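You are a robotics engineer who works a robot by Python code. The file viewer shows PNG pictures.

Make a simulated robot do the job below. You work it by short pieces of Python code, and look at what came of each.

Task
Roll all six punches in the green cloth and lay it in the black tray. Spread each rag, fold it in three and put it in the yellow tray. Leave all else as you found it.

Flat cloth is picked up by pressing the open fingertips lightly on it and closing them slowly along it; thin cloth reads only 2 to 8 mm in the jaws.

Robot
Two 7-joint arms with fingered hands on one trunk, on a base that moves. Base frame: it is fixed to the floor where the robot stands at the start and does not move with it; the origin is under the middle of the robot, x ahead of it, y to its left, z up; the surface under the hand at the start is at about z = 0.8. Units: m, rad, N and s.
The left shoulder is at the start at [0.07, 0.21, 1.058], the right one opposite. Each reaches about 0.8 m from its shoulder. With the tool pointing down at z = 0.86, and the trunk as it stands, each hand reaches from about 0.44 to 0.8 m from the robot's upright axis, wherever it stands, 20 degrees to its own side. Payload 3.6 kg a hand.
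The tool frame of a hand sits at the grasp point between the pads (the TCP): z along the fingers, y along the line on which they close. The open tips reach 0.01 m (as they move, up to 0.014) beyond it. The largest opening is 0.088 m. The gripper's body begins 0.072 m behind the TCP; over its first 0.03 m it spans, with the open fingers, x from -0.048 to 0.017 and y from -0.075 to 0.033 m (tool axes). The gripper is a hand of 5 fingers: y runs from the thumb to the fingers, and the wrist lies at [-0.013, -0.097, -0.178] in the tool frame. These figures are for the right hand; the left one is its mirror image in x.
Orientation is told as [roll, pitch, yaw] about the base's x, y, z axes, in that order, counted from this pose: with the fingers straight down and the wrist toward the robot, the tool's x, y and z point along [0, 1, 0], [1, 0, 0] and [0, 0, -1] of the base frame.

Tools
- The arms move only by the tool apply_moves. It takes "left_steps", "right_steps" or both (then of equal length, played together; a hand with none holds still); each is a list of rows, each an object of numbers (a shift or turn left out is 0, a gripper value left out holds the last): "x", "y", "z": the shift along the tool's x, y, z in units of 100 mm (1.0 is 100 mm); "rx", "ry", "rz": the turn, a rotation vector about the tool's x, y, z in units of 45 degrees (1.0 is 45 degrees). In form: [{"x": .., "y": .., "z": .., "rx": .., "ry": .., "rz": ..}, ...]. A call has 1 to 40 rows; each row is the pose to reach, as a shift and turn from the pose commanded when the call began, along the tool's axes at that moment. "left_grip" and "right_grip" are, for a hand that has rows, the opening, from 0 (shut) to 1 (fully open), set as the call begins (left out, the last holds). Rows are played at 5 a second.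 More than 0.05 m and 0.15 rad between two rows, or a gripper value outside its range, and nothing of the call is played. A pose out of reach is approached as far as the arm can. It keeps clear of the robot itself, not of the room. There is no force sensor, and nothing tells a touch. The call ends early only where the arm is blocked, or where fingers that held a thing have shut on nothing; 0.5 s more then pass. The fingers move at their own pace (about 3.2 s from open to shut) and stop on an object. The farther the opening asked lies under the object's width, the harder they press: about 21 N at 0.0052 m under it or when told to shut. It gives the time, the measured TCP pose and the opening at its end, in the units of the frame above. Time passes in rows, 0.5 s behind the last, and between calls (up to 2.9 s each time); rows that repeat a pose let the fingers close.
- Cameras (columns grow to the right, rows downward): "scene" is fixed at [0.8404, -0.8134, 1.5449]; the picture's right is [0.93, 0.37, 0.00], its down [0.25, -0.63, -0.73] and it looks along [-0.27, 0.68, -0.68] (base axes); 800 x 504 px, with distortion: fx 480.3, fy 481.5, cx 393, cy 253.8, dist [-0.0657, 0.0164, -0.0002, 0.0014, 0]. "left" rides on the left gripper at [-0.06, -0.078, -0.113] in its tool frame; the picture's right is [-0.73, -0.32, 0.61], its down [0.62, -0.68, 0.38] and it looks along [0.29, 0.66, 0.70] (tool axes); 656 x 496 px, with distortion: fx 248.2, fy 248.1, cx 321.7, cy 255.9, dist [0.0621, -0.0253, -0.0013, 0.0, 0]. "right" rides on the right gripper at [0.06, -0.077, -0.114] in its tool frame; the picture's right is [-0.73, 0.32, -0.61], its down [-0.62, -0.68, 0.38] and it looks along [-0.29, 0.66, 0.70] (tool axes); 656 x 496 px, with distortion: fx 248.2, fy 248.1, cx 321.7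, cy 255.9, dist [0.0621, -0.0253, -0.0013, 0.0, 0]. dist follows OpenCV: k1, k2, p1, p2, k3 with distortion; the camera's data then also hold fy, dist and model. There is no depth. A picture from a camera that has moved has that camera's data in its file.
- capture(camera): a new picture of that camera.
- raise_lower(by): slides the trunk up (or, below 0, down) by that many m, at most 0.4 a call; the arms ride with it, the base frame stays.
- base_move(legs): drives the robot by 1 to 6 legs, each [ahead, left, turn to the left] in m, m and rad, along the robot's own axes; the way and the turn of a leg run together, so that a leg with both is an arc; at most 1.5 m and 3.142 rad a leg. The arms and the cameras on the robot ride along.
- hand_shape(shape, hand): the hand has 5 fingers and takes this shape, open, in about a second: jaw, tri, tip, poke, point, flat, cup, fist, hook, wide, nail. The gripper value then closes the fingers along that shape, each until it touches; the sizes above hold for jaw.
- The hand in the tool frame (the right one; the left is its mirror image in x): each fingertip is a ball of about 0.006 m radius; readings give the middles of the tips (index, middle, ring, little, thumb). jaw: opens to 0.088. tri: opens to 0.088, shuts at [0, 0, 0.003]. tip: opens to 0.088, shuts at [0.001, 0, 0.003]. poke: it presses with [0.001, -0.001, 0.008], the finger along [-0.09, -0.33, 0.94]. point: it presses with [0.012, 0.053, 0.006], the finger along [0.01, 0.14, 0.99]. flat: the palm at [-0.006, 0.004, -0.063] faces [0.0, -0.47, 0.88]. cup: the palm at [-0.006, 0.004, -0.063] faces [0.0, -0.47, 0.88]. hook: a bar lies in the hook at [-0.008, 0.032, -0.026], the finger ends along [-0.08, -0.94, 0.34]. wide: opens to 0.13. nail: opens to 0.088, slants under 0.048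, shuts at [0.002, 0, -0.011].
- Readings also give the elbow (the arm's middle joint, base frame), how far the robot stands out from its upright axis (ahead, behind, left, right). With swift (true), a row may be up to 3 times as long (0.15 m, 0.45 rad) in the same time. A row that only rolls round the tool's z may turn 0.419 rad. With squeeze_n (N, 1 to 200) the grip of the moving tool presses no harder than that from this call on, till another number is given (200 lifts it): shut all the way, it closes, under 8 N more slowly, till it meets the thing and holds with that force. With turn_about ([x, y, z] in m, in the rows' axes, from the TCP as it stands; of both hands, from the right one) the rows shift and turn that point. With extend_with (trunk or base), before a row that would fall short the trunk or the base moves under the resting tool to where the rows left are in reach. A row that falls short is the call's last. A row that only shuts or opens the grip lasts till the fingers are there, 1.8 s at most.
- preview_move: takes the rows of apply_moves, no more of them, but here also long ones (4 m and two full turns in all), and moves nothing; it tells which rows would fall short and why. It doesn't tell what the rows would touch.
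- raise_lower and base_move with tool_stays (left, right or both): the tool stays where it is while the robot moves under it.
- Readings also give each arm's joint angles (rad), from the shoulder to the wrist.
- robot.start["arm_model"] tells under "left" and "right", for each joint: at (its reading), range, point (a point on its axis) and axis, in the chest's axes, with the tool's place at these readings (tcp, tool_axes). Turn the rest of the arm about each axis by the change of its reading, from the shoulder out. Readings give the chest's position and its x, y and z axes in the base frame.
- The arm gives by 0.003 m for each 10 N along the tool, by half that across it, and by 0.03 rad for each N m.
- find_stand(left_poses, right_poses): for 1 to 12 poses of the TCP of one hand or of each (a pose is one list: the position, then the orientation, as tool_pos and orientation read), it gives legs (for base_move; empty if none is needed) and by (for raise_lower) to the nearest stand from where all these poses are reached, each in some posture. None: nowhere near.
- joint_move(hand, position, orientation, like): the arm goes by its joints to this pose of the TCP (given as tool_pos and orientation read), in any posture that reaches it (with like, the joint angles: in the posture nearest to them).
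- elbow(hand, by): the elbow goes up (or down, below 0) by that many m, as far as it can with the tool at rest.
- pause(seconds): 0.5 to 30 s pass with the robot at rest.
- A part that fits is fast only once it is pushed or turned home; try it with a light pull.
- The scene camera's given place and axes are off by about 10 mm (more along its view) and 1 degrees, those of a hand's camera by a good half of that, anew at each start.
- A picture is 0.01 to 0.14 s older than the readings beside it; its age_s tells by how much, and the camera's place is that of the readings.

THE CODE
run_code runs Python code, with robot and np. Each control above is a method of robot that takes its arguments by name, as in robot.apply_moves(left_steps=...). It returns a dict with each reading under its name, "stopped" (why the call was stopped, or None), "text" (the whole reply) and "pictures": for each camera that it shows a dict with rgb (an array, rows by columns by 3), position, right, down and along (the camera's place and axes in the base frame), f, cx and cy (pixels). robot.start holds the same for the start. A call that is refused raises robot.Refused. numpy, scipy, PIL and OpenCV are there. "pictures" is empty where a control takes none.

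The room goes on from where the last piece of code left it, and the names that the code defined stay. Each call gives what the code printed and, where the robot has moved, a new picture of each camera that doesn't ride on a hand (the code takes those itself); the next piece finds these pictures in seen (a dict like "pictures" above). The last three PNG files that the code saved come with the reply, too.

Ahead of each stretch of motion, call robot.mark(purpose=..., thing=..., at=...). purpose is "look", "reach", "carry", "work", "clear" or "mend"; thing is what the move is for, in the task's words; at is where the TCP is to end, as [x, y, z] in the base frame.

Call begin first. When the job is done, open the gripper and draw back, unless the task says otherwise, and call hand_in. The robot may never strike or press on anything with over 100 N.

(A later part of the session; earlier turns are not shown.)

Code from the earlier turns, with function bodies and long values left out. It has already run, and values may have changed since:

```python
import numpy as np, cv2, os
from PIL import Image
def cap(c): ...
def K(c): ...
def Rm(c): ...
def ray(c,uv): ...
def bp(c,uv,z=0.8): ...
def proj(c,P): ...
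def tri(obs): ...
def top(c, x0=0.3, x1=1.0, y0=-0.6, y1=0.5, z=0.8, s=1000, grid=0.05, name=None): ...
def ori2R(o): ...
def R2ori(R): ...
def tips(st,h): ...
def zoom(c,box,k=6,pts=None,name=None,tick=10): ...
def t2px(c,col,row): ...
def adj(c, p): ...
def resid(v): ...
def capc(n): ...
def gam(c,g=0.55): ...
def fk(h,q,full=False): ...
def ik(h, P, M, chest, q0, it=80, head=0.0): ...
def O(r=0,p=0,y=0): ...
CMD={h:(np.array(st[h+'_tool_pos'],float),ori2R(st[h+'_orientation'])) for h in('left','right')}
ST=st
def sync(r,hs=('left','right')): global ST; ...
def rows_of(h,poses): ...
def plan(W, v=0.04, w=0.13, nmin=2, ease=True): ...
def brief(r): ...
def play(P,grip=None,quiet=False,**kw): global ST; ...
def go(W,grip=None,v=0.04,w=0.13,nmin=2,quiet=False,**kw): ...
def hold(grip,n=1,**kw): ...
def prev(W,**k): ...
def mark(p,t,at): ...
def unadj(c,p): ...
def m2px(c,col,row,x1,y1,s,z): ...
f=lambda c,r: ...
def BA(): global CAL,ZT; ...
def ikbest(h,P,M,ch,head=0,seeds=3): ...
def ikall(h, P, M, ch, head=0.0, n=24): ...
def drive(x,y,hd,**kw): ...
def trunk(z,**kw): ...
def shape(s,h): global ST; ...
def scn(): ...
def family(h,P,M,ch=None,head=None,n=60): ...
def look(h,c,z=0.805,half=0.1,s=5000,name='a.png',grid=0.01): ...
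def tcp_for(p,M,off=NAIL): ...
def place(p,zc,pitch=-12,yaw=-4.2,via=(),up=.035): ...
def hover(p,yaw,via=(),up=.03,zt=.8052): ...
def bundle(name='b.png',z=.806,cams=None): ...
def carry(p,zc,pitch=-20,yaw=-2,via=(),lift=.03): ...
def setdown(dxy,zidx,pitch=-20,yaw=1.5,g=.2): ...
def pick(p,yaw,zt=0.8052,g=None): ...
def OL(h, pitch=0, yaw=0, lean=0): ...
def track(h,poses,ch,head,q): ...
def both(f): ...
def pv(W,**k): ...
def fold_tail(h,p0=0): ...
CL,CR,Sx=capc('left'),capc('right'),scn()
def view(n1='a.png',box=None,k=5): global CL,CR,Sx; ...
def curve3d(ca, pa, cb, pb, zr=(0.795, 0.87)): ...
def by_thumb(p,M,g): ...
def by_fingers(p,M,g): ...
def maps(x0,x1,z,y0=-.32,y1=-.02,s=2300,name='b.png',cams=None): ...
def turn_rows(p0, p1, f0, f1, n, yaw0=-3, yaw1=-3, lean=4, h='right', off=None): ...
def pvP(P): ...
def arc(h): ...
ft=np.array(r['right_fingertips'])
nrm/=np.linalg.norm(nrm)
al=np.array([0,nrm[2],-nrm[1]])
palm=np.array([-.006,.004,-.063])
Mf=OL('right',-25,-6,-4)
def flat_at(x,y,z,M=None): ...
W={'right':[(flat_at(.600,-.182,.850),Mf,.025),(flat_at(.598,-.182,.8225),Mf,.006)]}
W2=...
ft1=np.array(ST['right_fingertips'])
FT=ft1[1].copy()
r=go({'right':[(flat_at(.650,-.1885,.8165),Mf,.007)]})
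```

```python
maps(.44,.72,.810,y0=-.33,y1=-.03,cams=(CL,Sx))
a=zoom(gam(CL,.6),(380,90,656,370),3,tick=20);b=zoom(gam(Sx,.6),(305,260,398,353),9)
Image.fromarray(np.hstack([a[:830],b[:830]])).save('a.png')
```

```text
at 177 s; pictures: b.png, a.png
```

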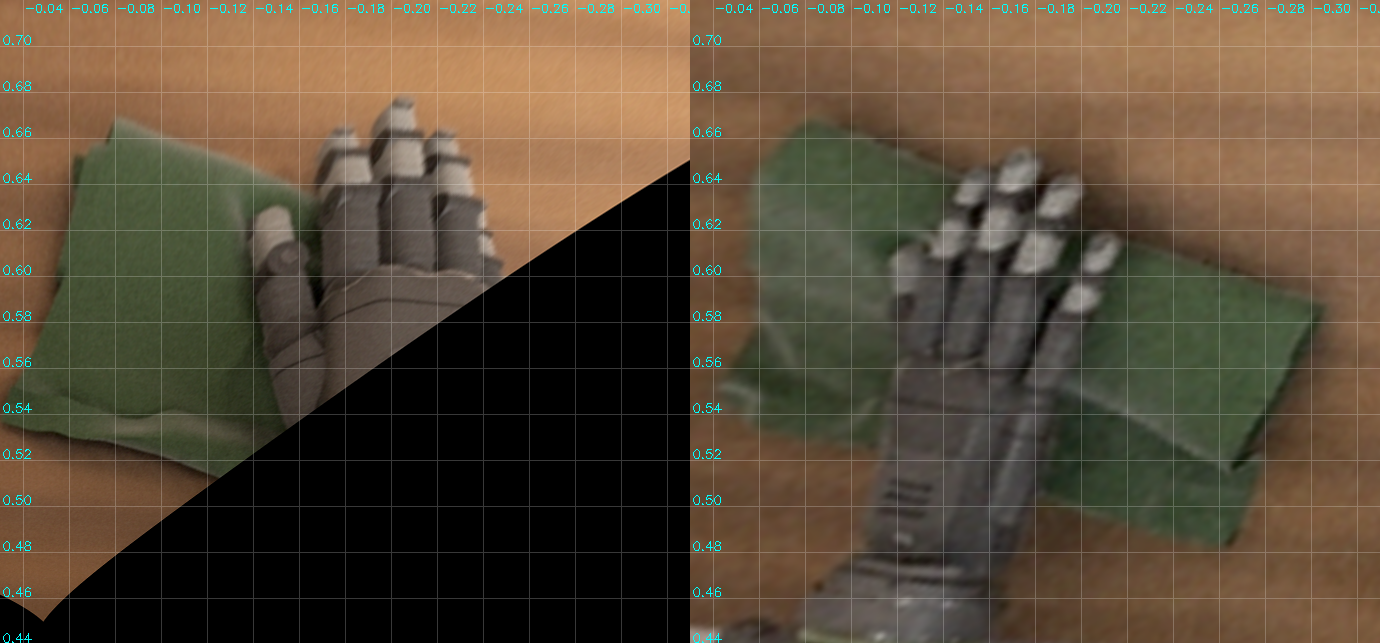

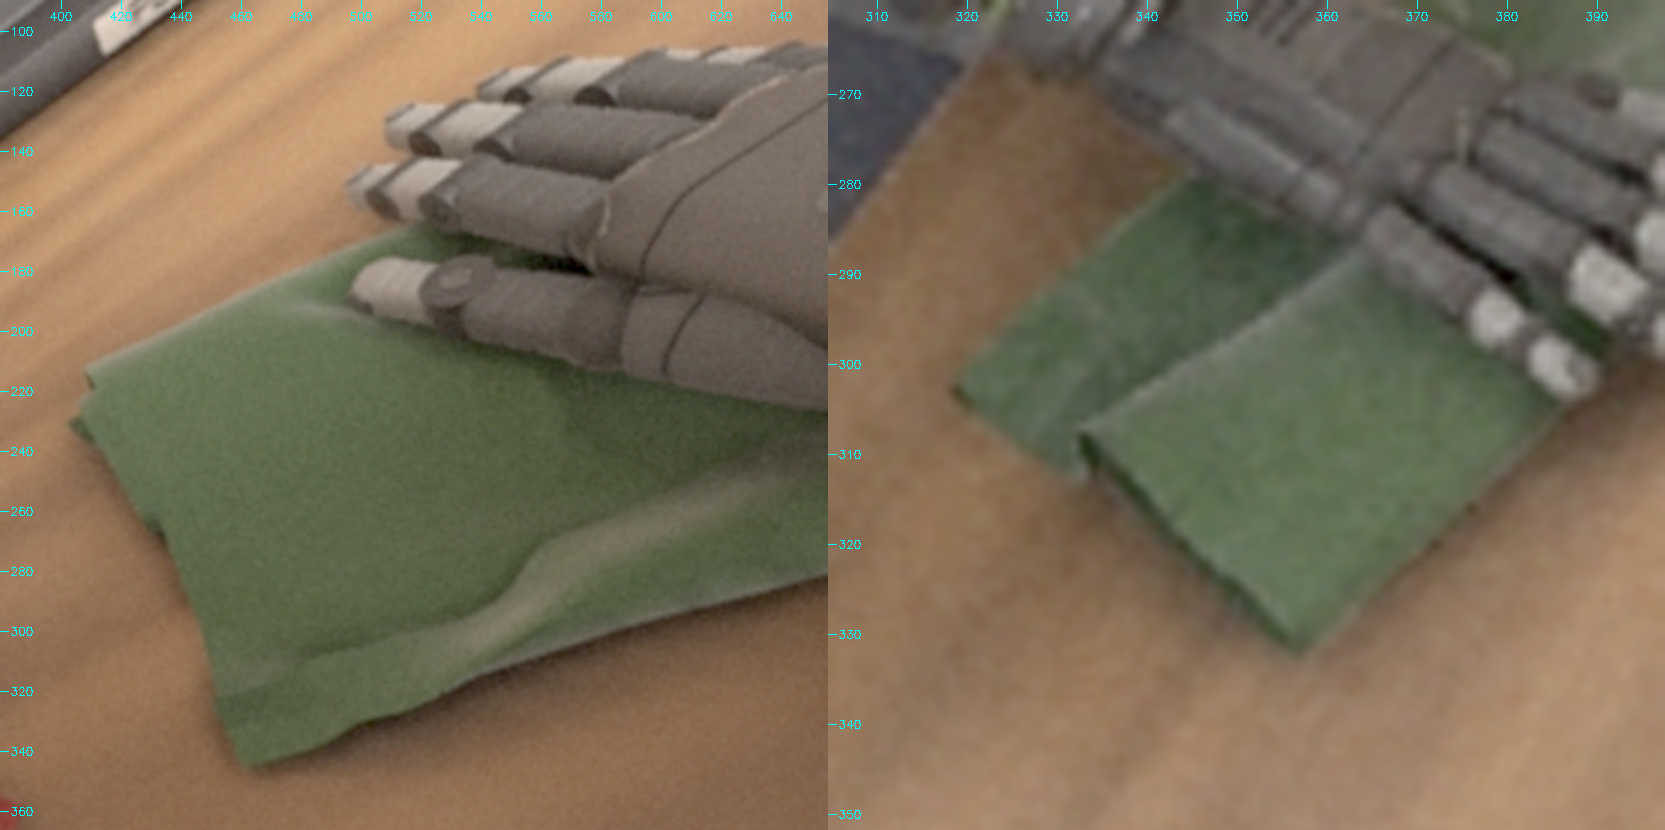

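```python
def stroke(p,yaw,L,z0=.8155,z1=.811,lean=-2,pitch=-25,lift=.842,yaw1=None):
    M=OL('right',pitch,yaw,lean);n=np.array([np.cos(np.radians(yaw)),np.sin(np.radians(yaw))]);p=np.array(p)
    M1=M if yaw1 is None else OL('right',pitch,yaw1,lean)
    c,Mc=CMD['right'];cur=c+Mc@FT
    W=[(c+[0,0,max(.002,lift-cur[2])],Mc,.014),(flat_at(*p,lift-.004,M),M,.03),(flat_at(*p,z0,M),M,.009)]
    W2=[(flat_at(*(p+n*L),z1,M1),M1,.009)]
    assert pv({'right':W+W2})
    mark('work','green cloth roll',W2[-1][0])
    r=go({'right':W},quiet=True);print(np.array(r['right_tool_pos'])-CMD['right'][0],tips(r,'right')[:,2])
    r=go({'right':W2},quiet=True);print(np.array(r['right_tool_pos'])-CMD['right'][0],tips(r,'right')[:,2])
stroke((.619,-.200),-19,.09,z1=.812)
view(box=(300,210,480,370),k=7);maps(.50,.78,.810,y0=-.35,y1=-.05,cams=(CL,Sx))
```

```text
17 ['every row is in reach']
[ 0.0009 -0.0003  0.002 ] [0.8225 0.8248 0.8226 0.8265 0.8239]
[ 0.0005 -0.0004  0.0005] [0.8171 0.8193 0.817  0.8204 0.819 ]
at 182 s; pictures: scene, a.png, s.png, b.png
```

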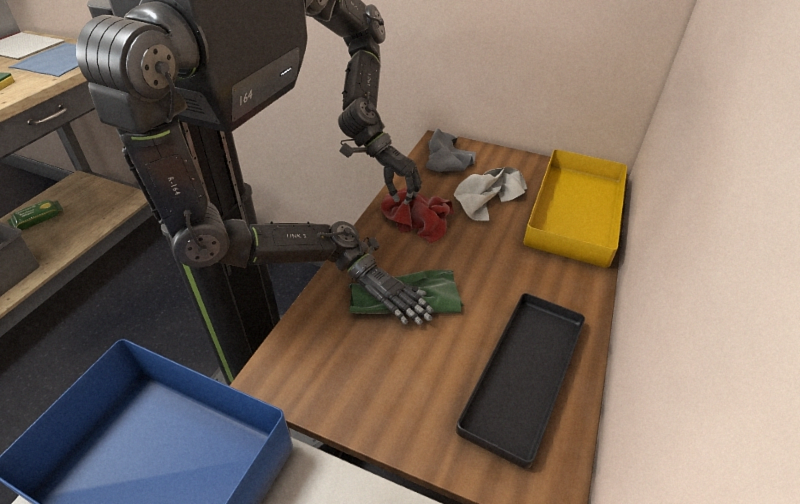

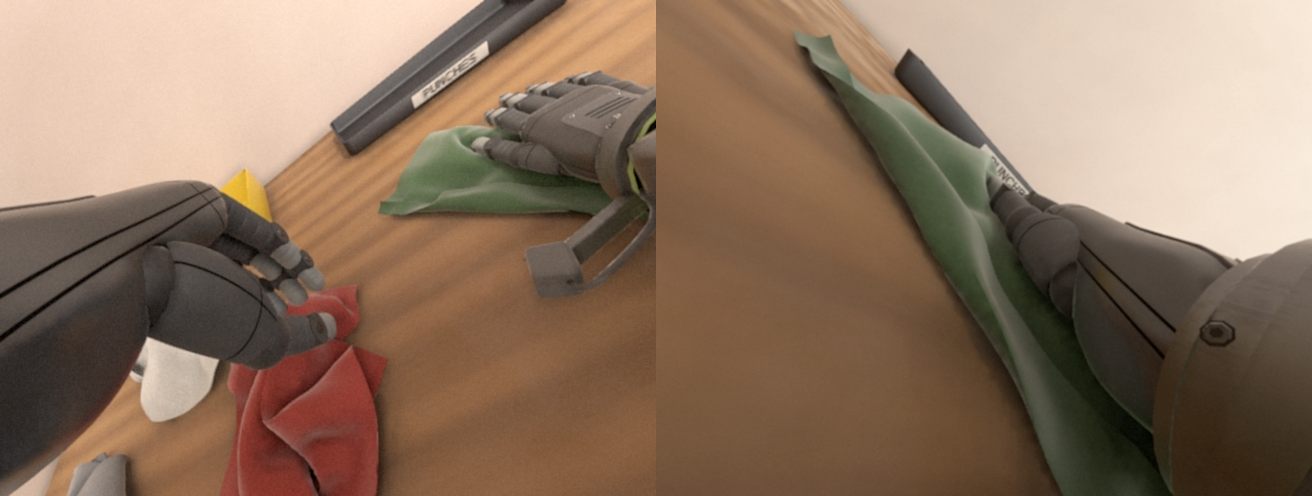

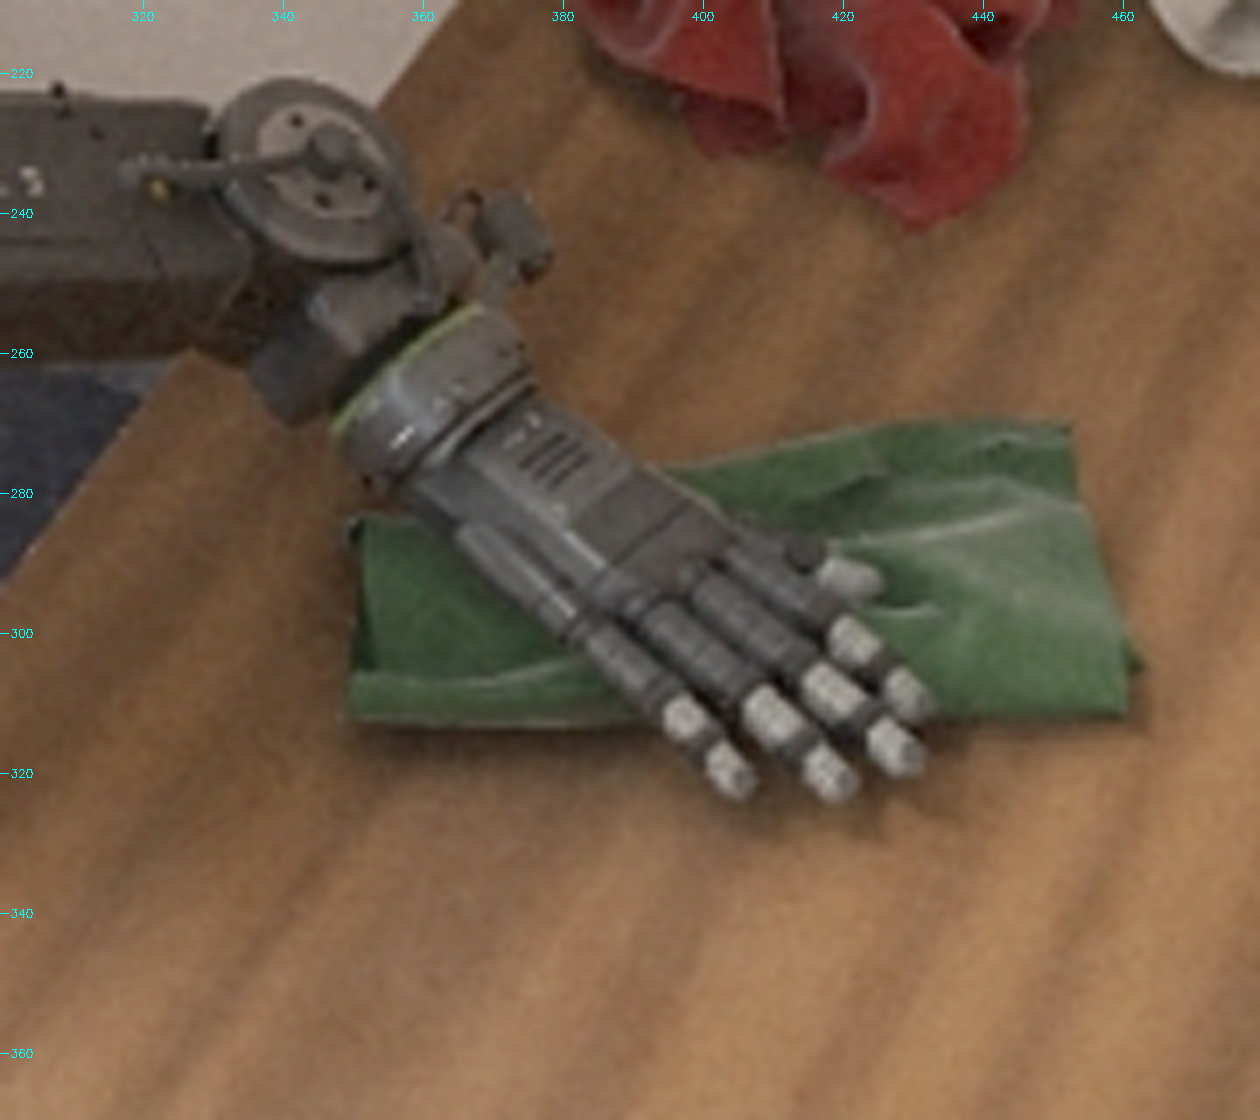

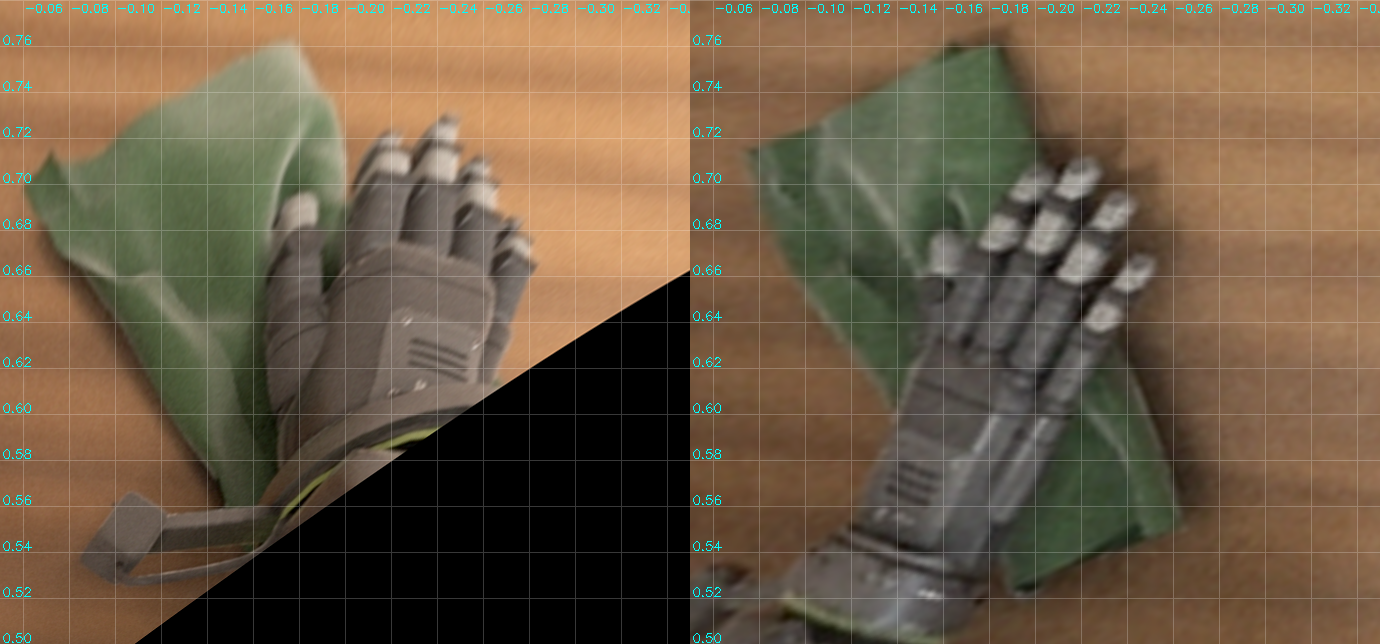

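```python
mark('mend','green cloth roll',(.66,-.33,.88))
c,Mc=CMD['right']
W={'right':[(c+[0,0,.035],Mc,.02),((.68,-.27,.91),OL('right',0,-10,0))]}
assert pv(W)
go(W);view(box=(330,240,480,350),k=8);maps(.50,.80,.810,y0=-.32,y1=-.02,cams=(CR,Sx))
```

```text
8 ['every row is in reach']
t=184.7 stopped=None
 l [0.5595 0.0196 0.899 ] ori[-8.2 -9.9 -4. ] w=0.0130 el[0.34 0.32 1.16] q[-0.12  1.11 -1.01  2.35 -0.47 -0.99  1.61]
 r [ 0.6805 -0.2705  0.9095] ori[  0.1  -0.1 -10. ] w=0.0806 el[ 0.34 -0.41  1.02] q[ 0.02  0.2  -0.54  2.   -0.22 -1.41  0.68] 
 chest [0.2504, -0.148, 1.3199] base [0.2482, -0.1493, -0.06]
at 185 s; pictures: scene, a.png, s.png, b.png
```

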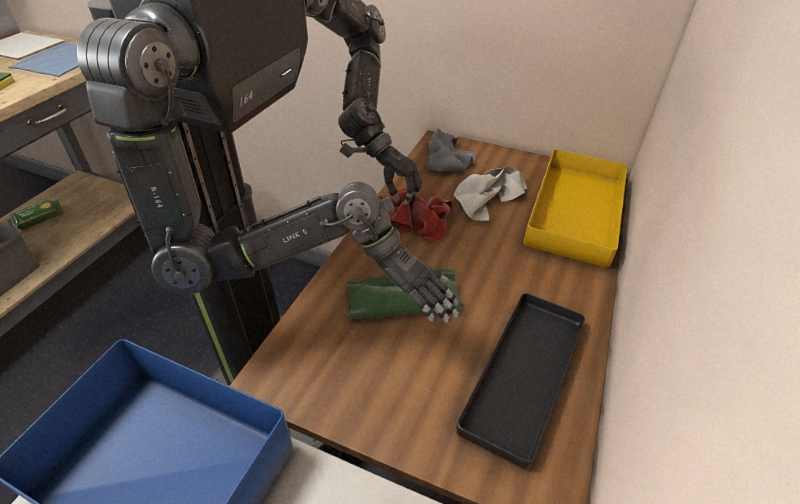

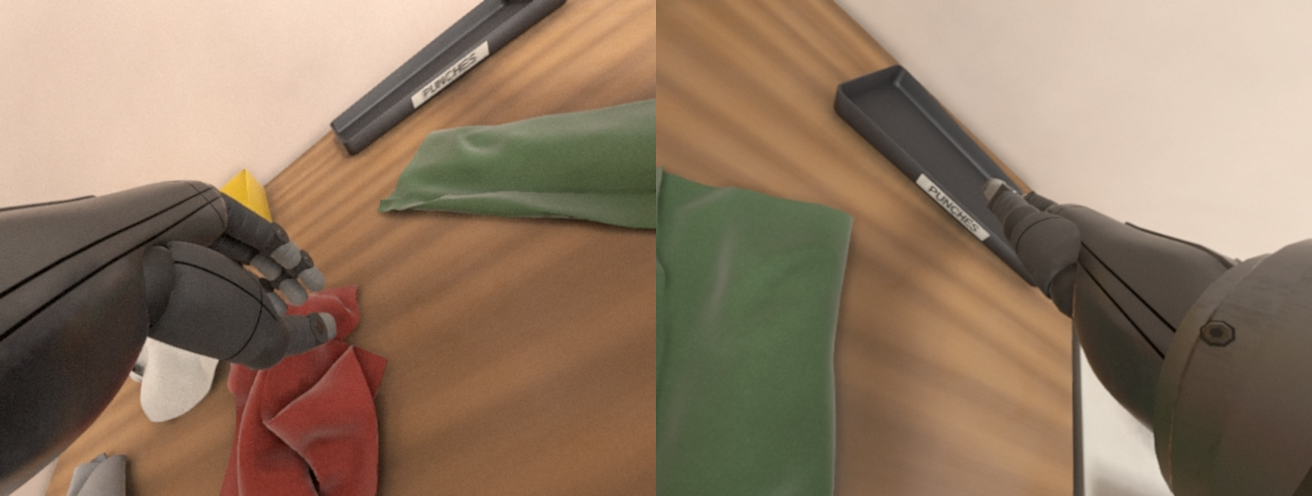

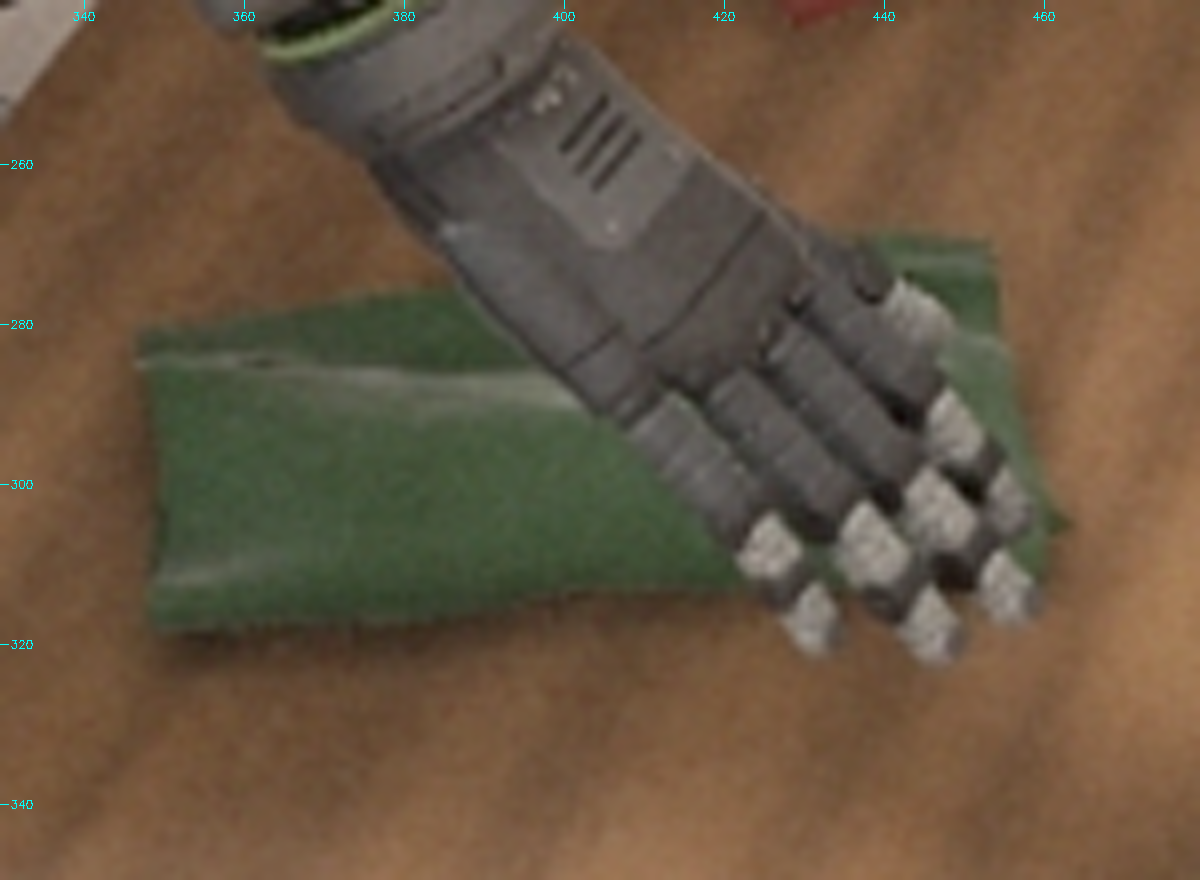

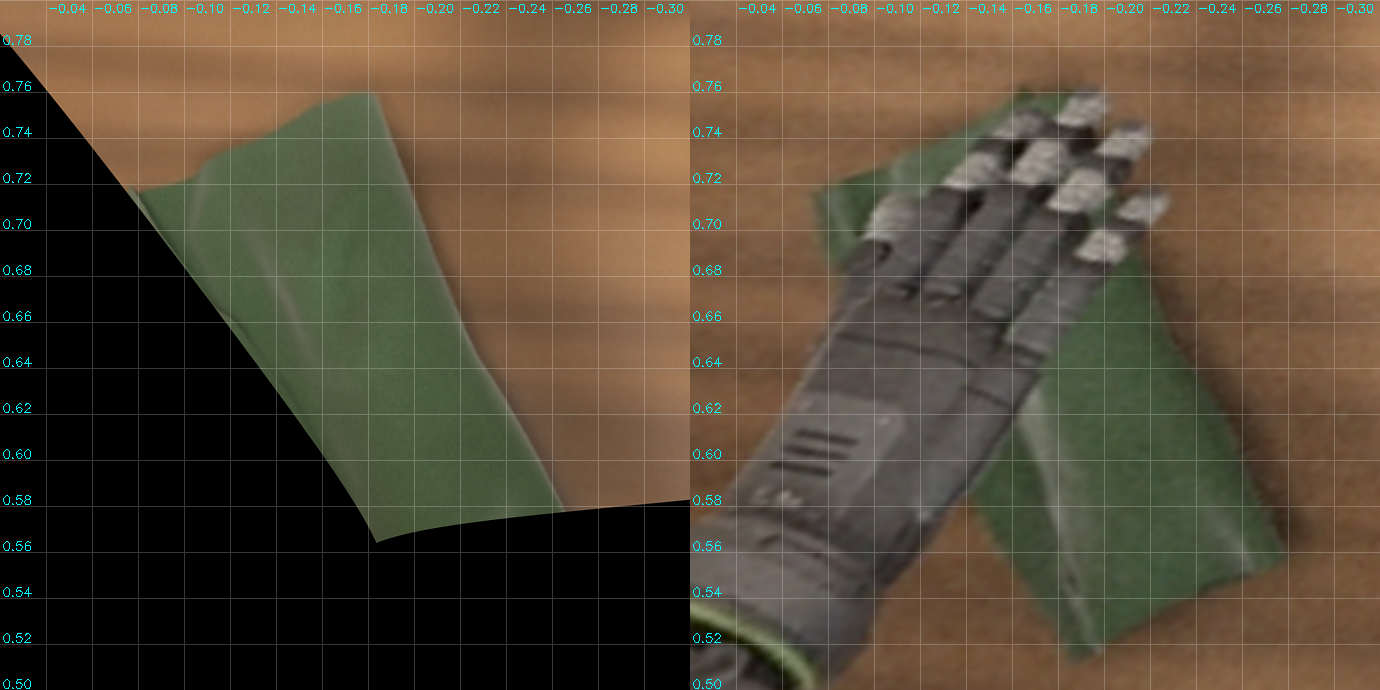

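```python
Ml=OL('left',0,-65,5)
W={'left':[((.64,-.04,.90),OL('left',-4,-35,6)),((.719,-.162,.865),Ml)],'right':[((.65,-.31,.915),OL('right',0,-14,4)),((.62,-.35,.90),OL('right',0,-18,8))]}
assert pv(W)
mark('reach','green cloth roll',(.719,-.162,.81))
shape('jaw','right')
go(W,{'left':1});view(box=(330,240,480,350),k=8);maps(.50,.80,.810,y0=-.32,y1=-.02,cams=(CL,Sx))
```

```text
10 ['every row is in reach']
t=189.1 stopped=None
 l [ 0.7183 -0.1625  0.8651] ori[ -4.9  -0.1 -64.8] w=0.0812 el[0.56 0.17 1.16] q[ 0.95  0.52 -1.59  1.5   1.14 -0.57 -0.04]
 r [ 0.6203 -0.3506  0.8996] ori[  8.1   0.1 -18.1] w=0.0858 el[ 0.24 -0.46  1.03] q[-0.29  0.37 -0.3   2.21 -0.08 -1.23  0.79] 
 chest [0.2516, -0.1496, 1.3197] base [0.2482, -0.1493, -0.06]
at 189 s; pictures: scene, a.png, s.png, b.png
```

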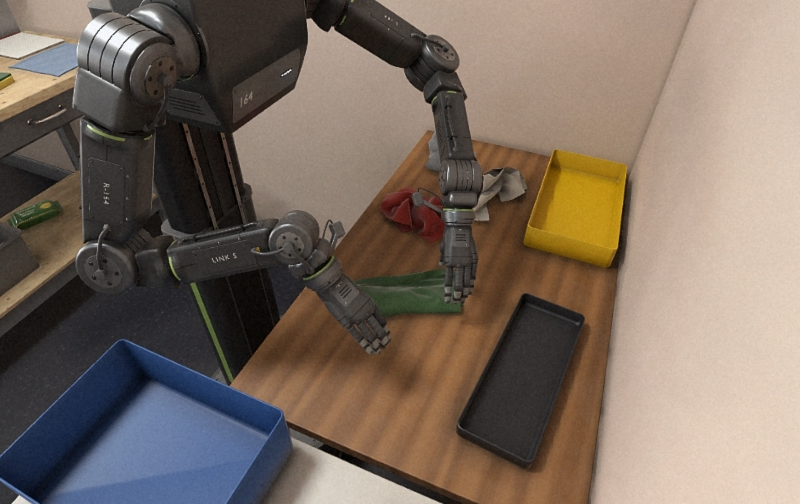

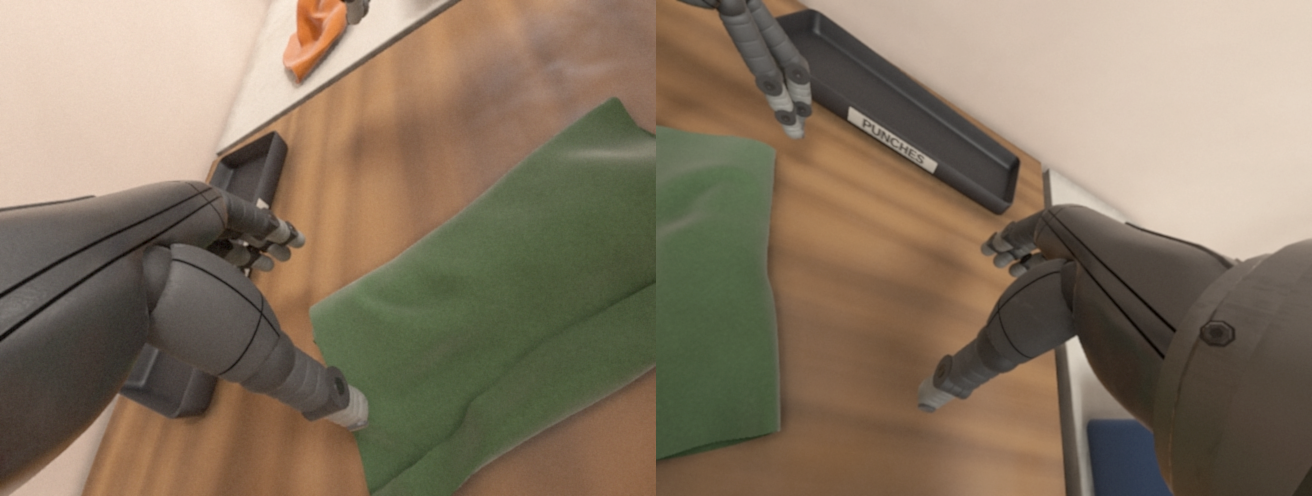

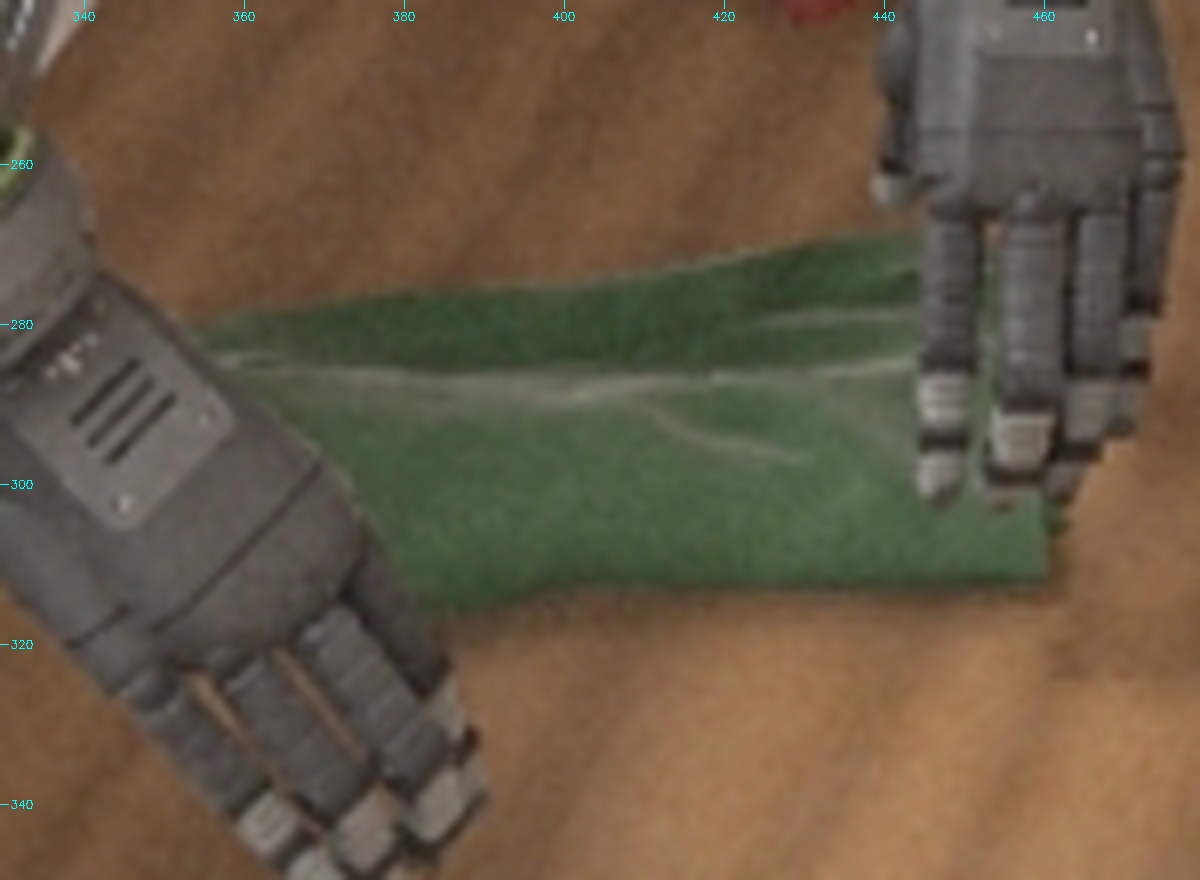

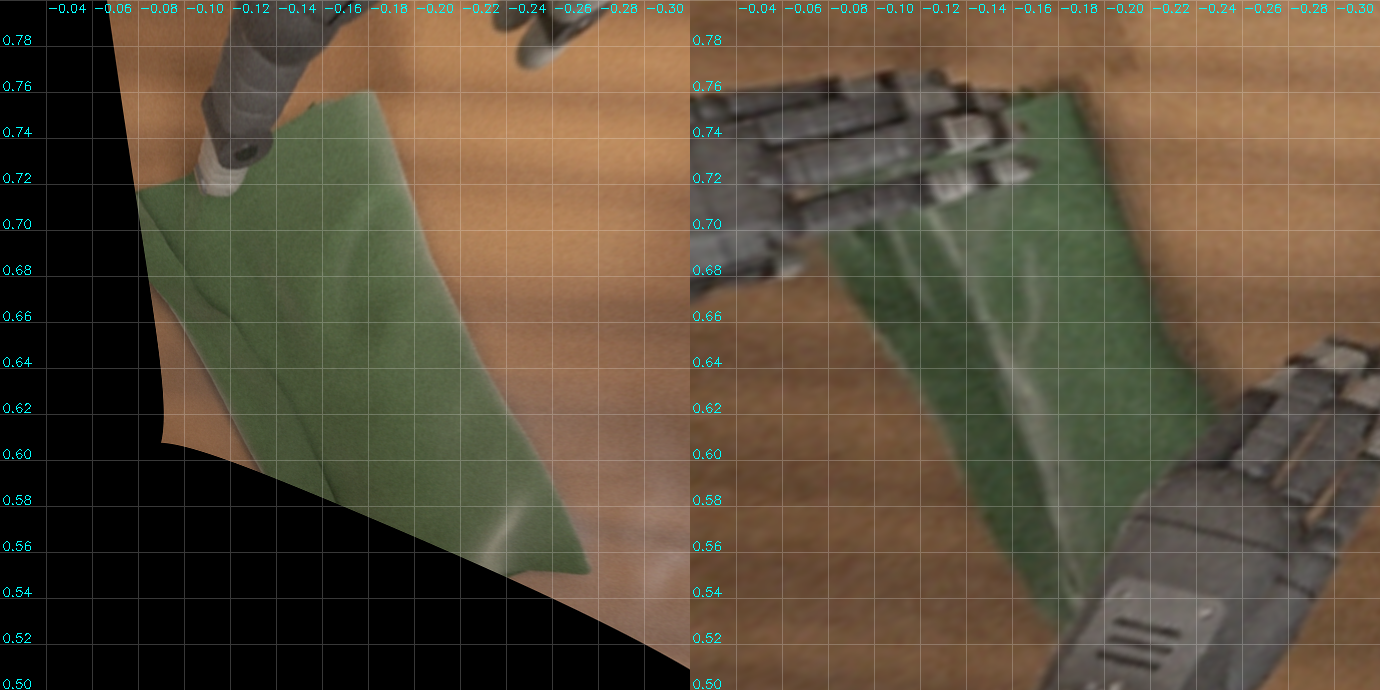

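```python
t=np.array([.718,-.1615,.8103])
r=go({'left':[(t+[0,0,.012],Ml,.025),(t,Ml,.008)]},{'left':1},quiet=True);print(tips(r,'left'),r['left_tool_pos'])
r=hold({'left':0},3,squeeze_n=12);print(r['left_fingertips'])
view(box=(330,240,480,350),k=8);maps(.50,.80,.810,y0=-.32,y1=-.02,cams=(CL,CR))
```

```text
[[ 0.7342 -0.2093  0.8094]
 [ 0.7475 -0.2036  0.807 ]
 [ 0.7601 -0.1992  0.8075]
 [ 0.7696 -0.1869  0.8225]
 [ 0.696  -0.1172  0.8096]] [0.7179, -0.1622, 0.8104]
t=197.0 stopped=None
 l [ 0.7174 -0.1625  0.8115] ori[ -4.9  -0.1 -64.8] w=0.0000 el[0.56 0.15 1.13] q[ 0.87  0.44 -1.61  1.31  1.23 -0.47 -0.2 ]
 r [ 0.6201 -0.3508  0.8995] ori[  8.1   0.1 -18.1] w=0.0858 el[ 0.25 -0.46  1.03] q[-0.29  0.37 -0.3   2.21 -0.08 -1.23  0.79] 
 chest [0.251, -0.1498, 1.3197] base [0.2482, -0.1493, -0.06]
[[-0.0022, 0.002, 0.0032], [0.0098, 0.0031, 0.0034], [0.0229, -0.0008, 0.0008], [0.0357, 0.0008, -0.01], [0.0006, -0.0102, 0.0036]]
at 197 s; pictures: scene, a.png, s.png, b.png
```

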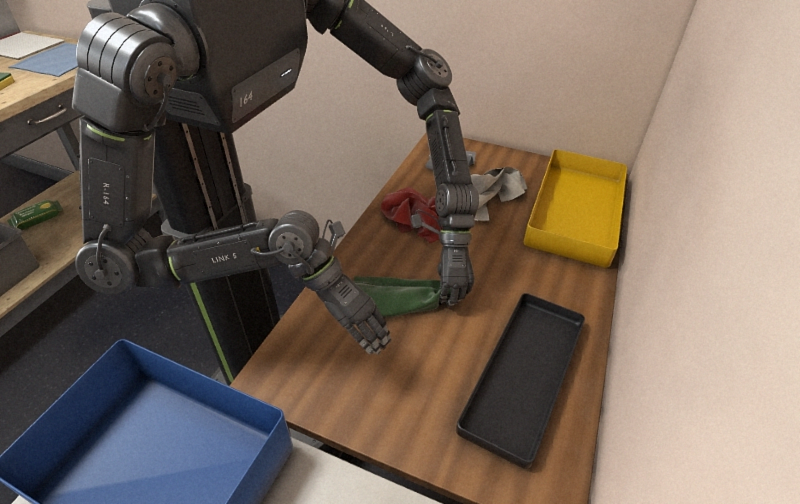

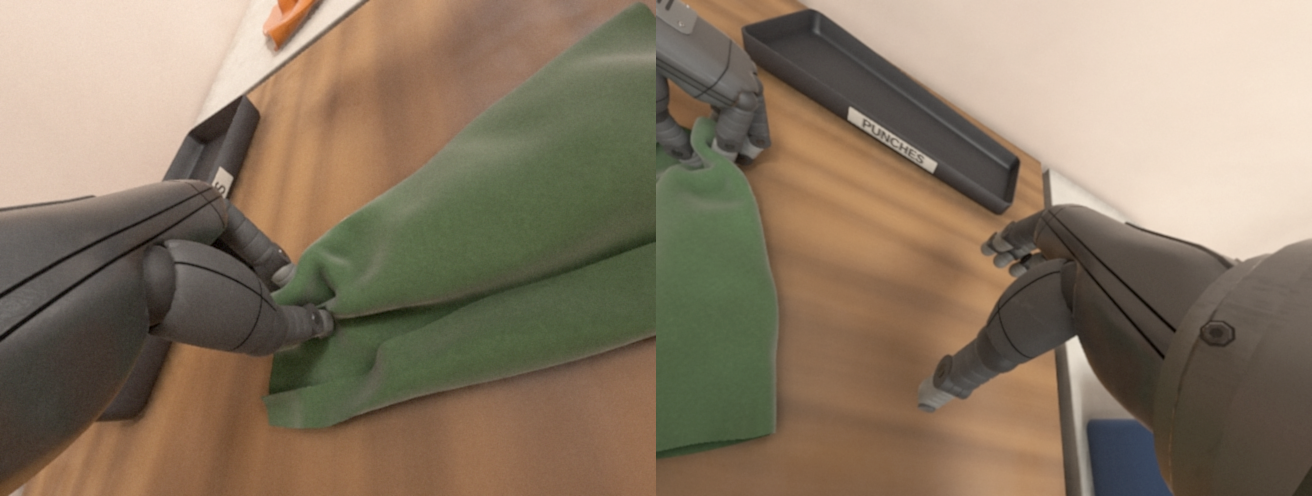

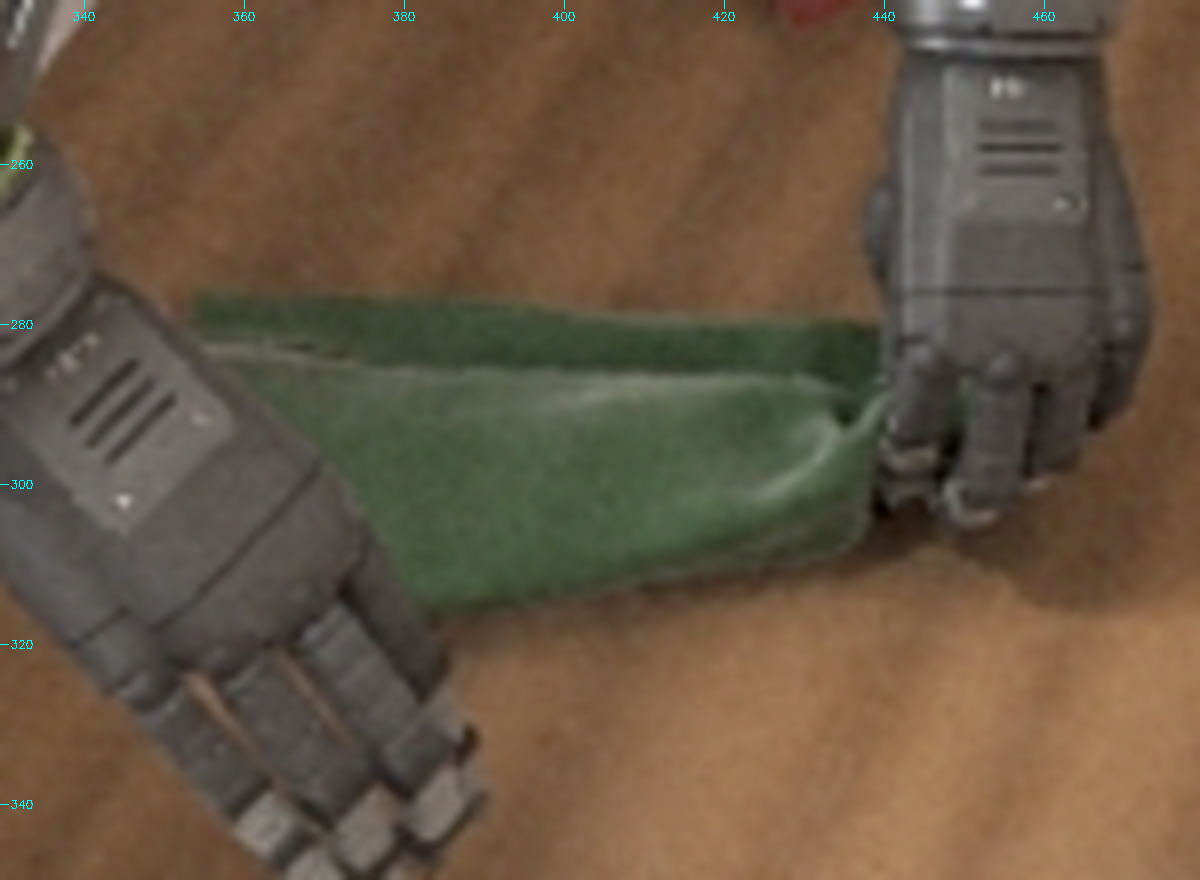

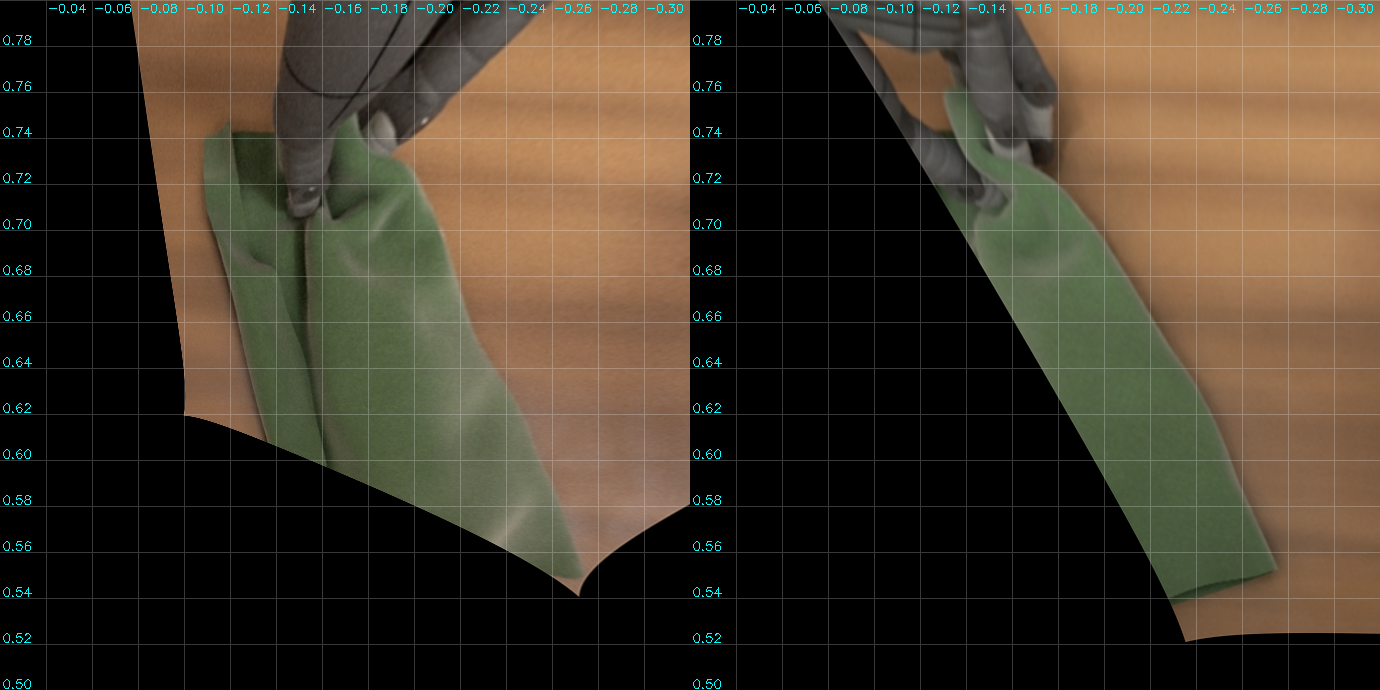

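```python
cc=np.array([.605,-.215]);W=[]
for ang,r_,z in [(35,.128,.816),(50,.133,.819),(65,.138,.820),(80,.143,.820)]:
    W.append((np.r_[cc+r_*np.array([np.cos(np.radians(ang)),np.sin(np.radians(ang))]),z],OL('left',0,ang-90,6),.012))
W={'left':W};assert pv(W)
mark('carry','green cloth roll',W['left'][-1][0])
go(W);view(box=(320,220,480,350),k=8);maps(.48,.74,.810,y0=-.33,y1=-.03,cams=(CL,CR))
```

```text
12 ['every row is in reach']
t=200.5 stopped=None
 l [ 0.6296 -0.0745  0.8205] ori[-6.3  0.  -9.8] w=0.0000 el[0.4  0.22 1.07] q[ 0.18  0.66 -1.07  1.91 -0.08 -0.99  1.18]
 r [ 0.6204 -0.3505  0.8995] ori[  8.1   0.1 -18.1] w=0.0858 el[ 0.25 -0.46  1.03] q[-0.29  0.37 -0.3   2.2  -0.08 -1.23  0.79] 
 chest [0.2506, -0.1494, 1.32] base [0.2482, -0.1493, -0.06]
at 201 s; pictures: scene, a.png, s.png, b.png
```

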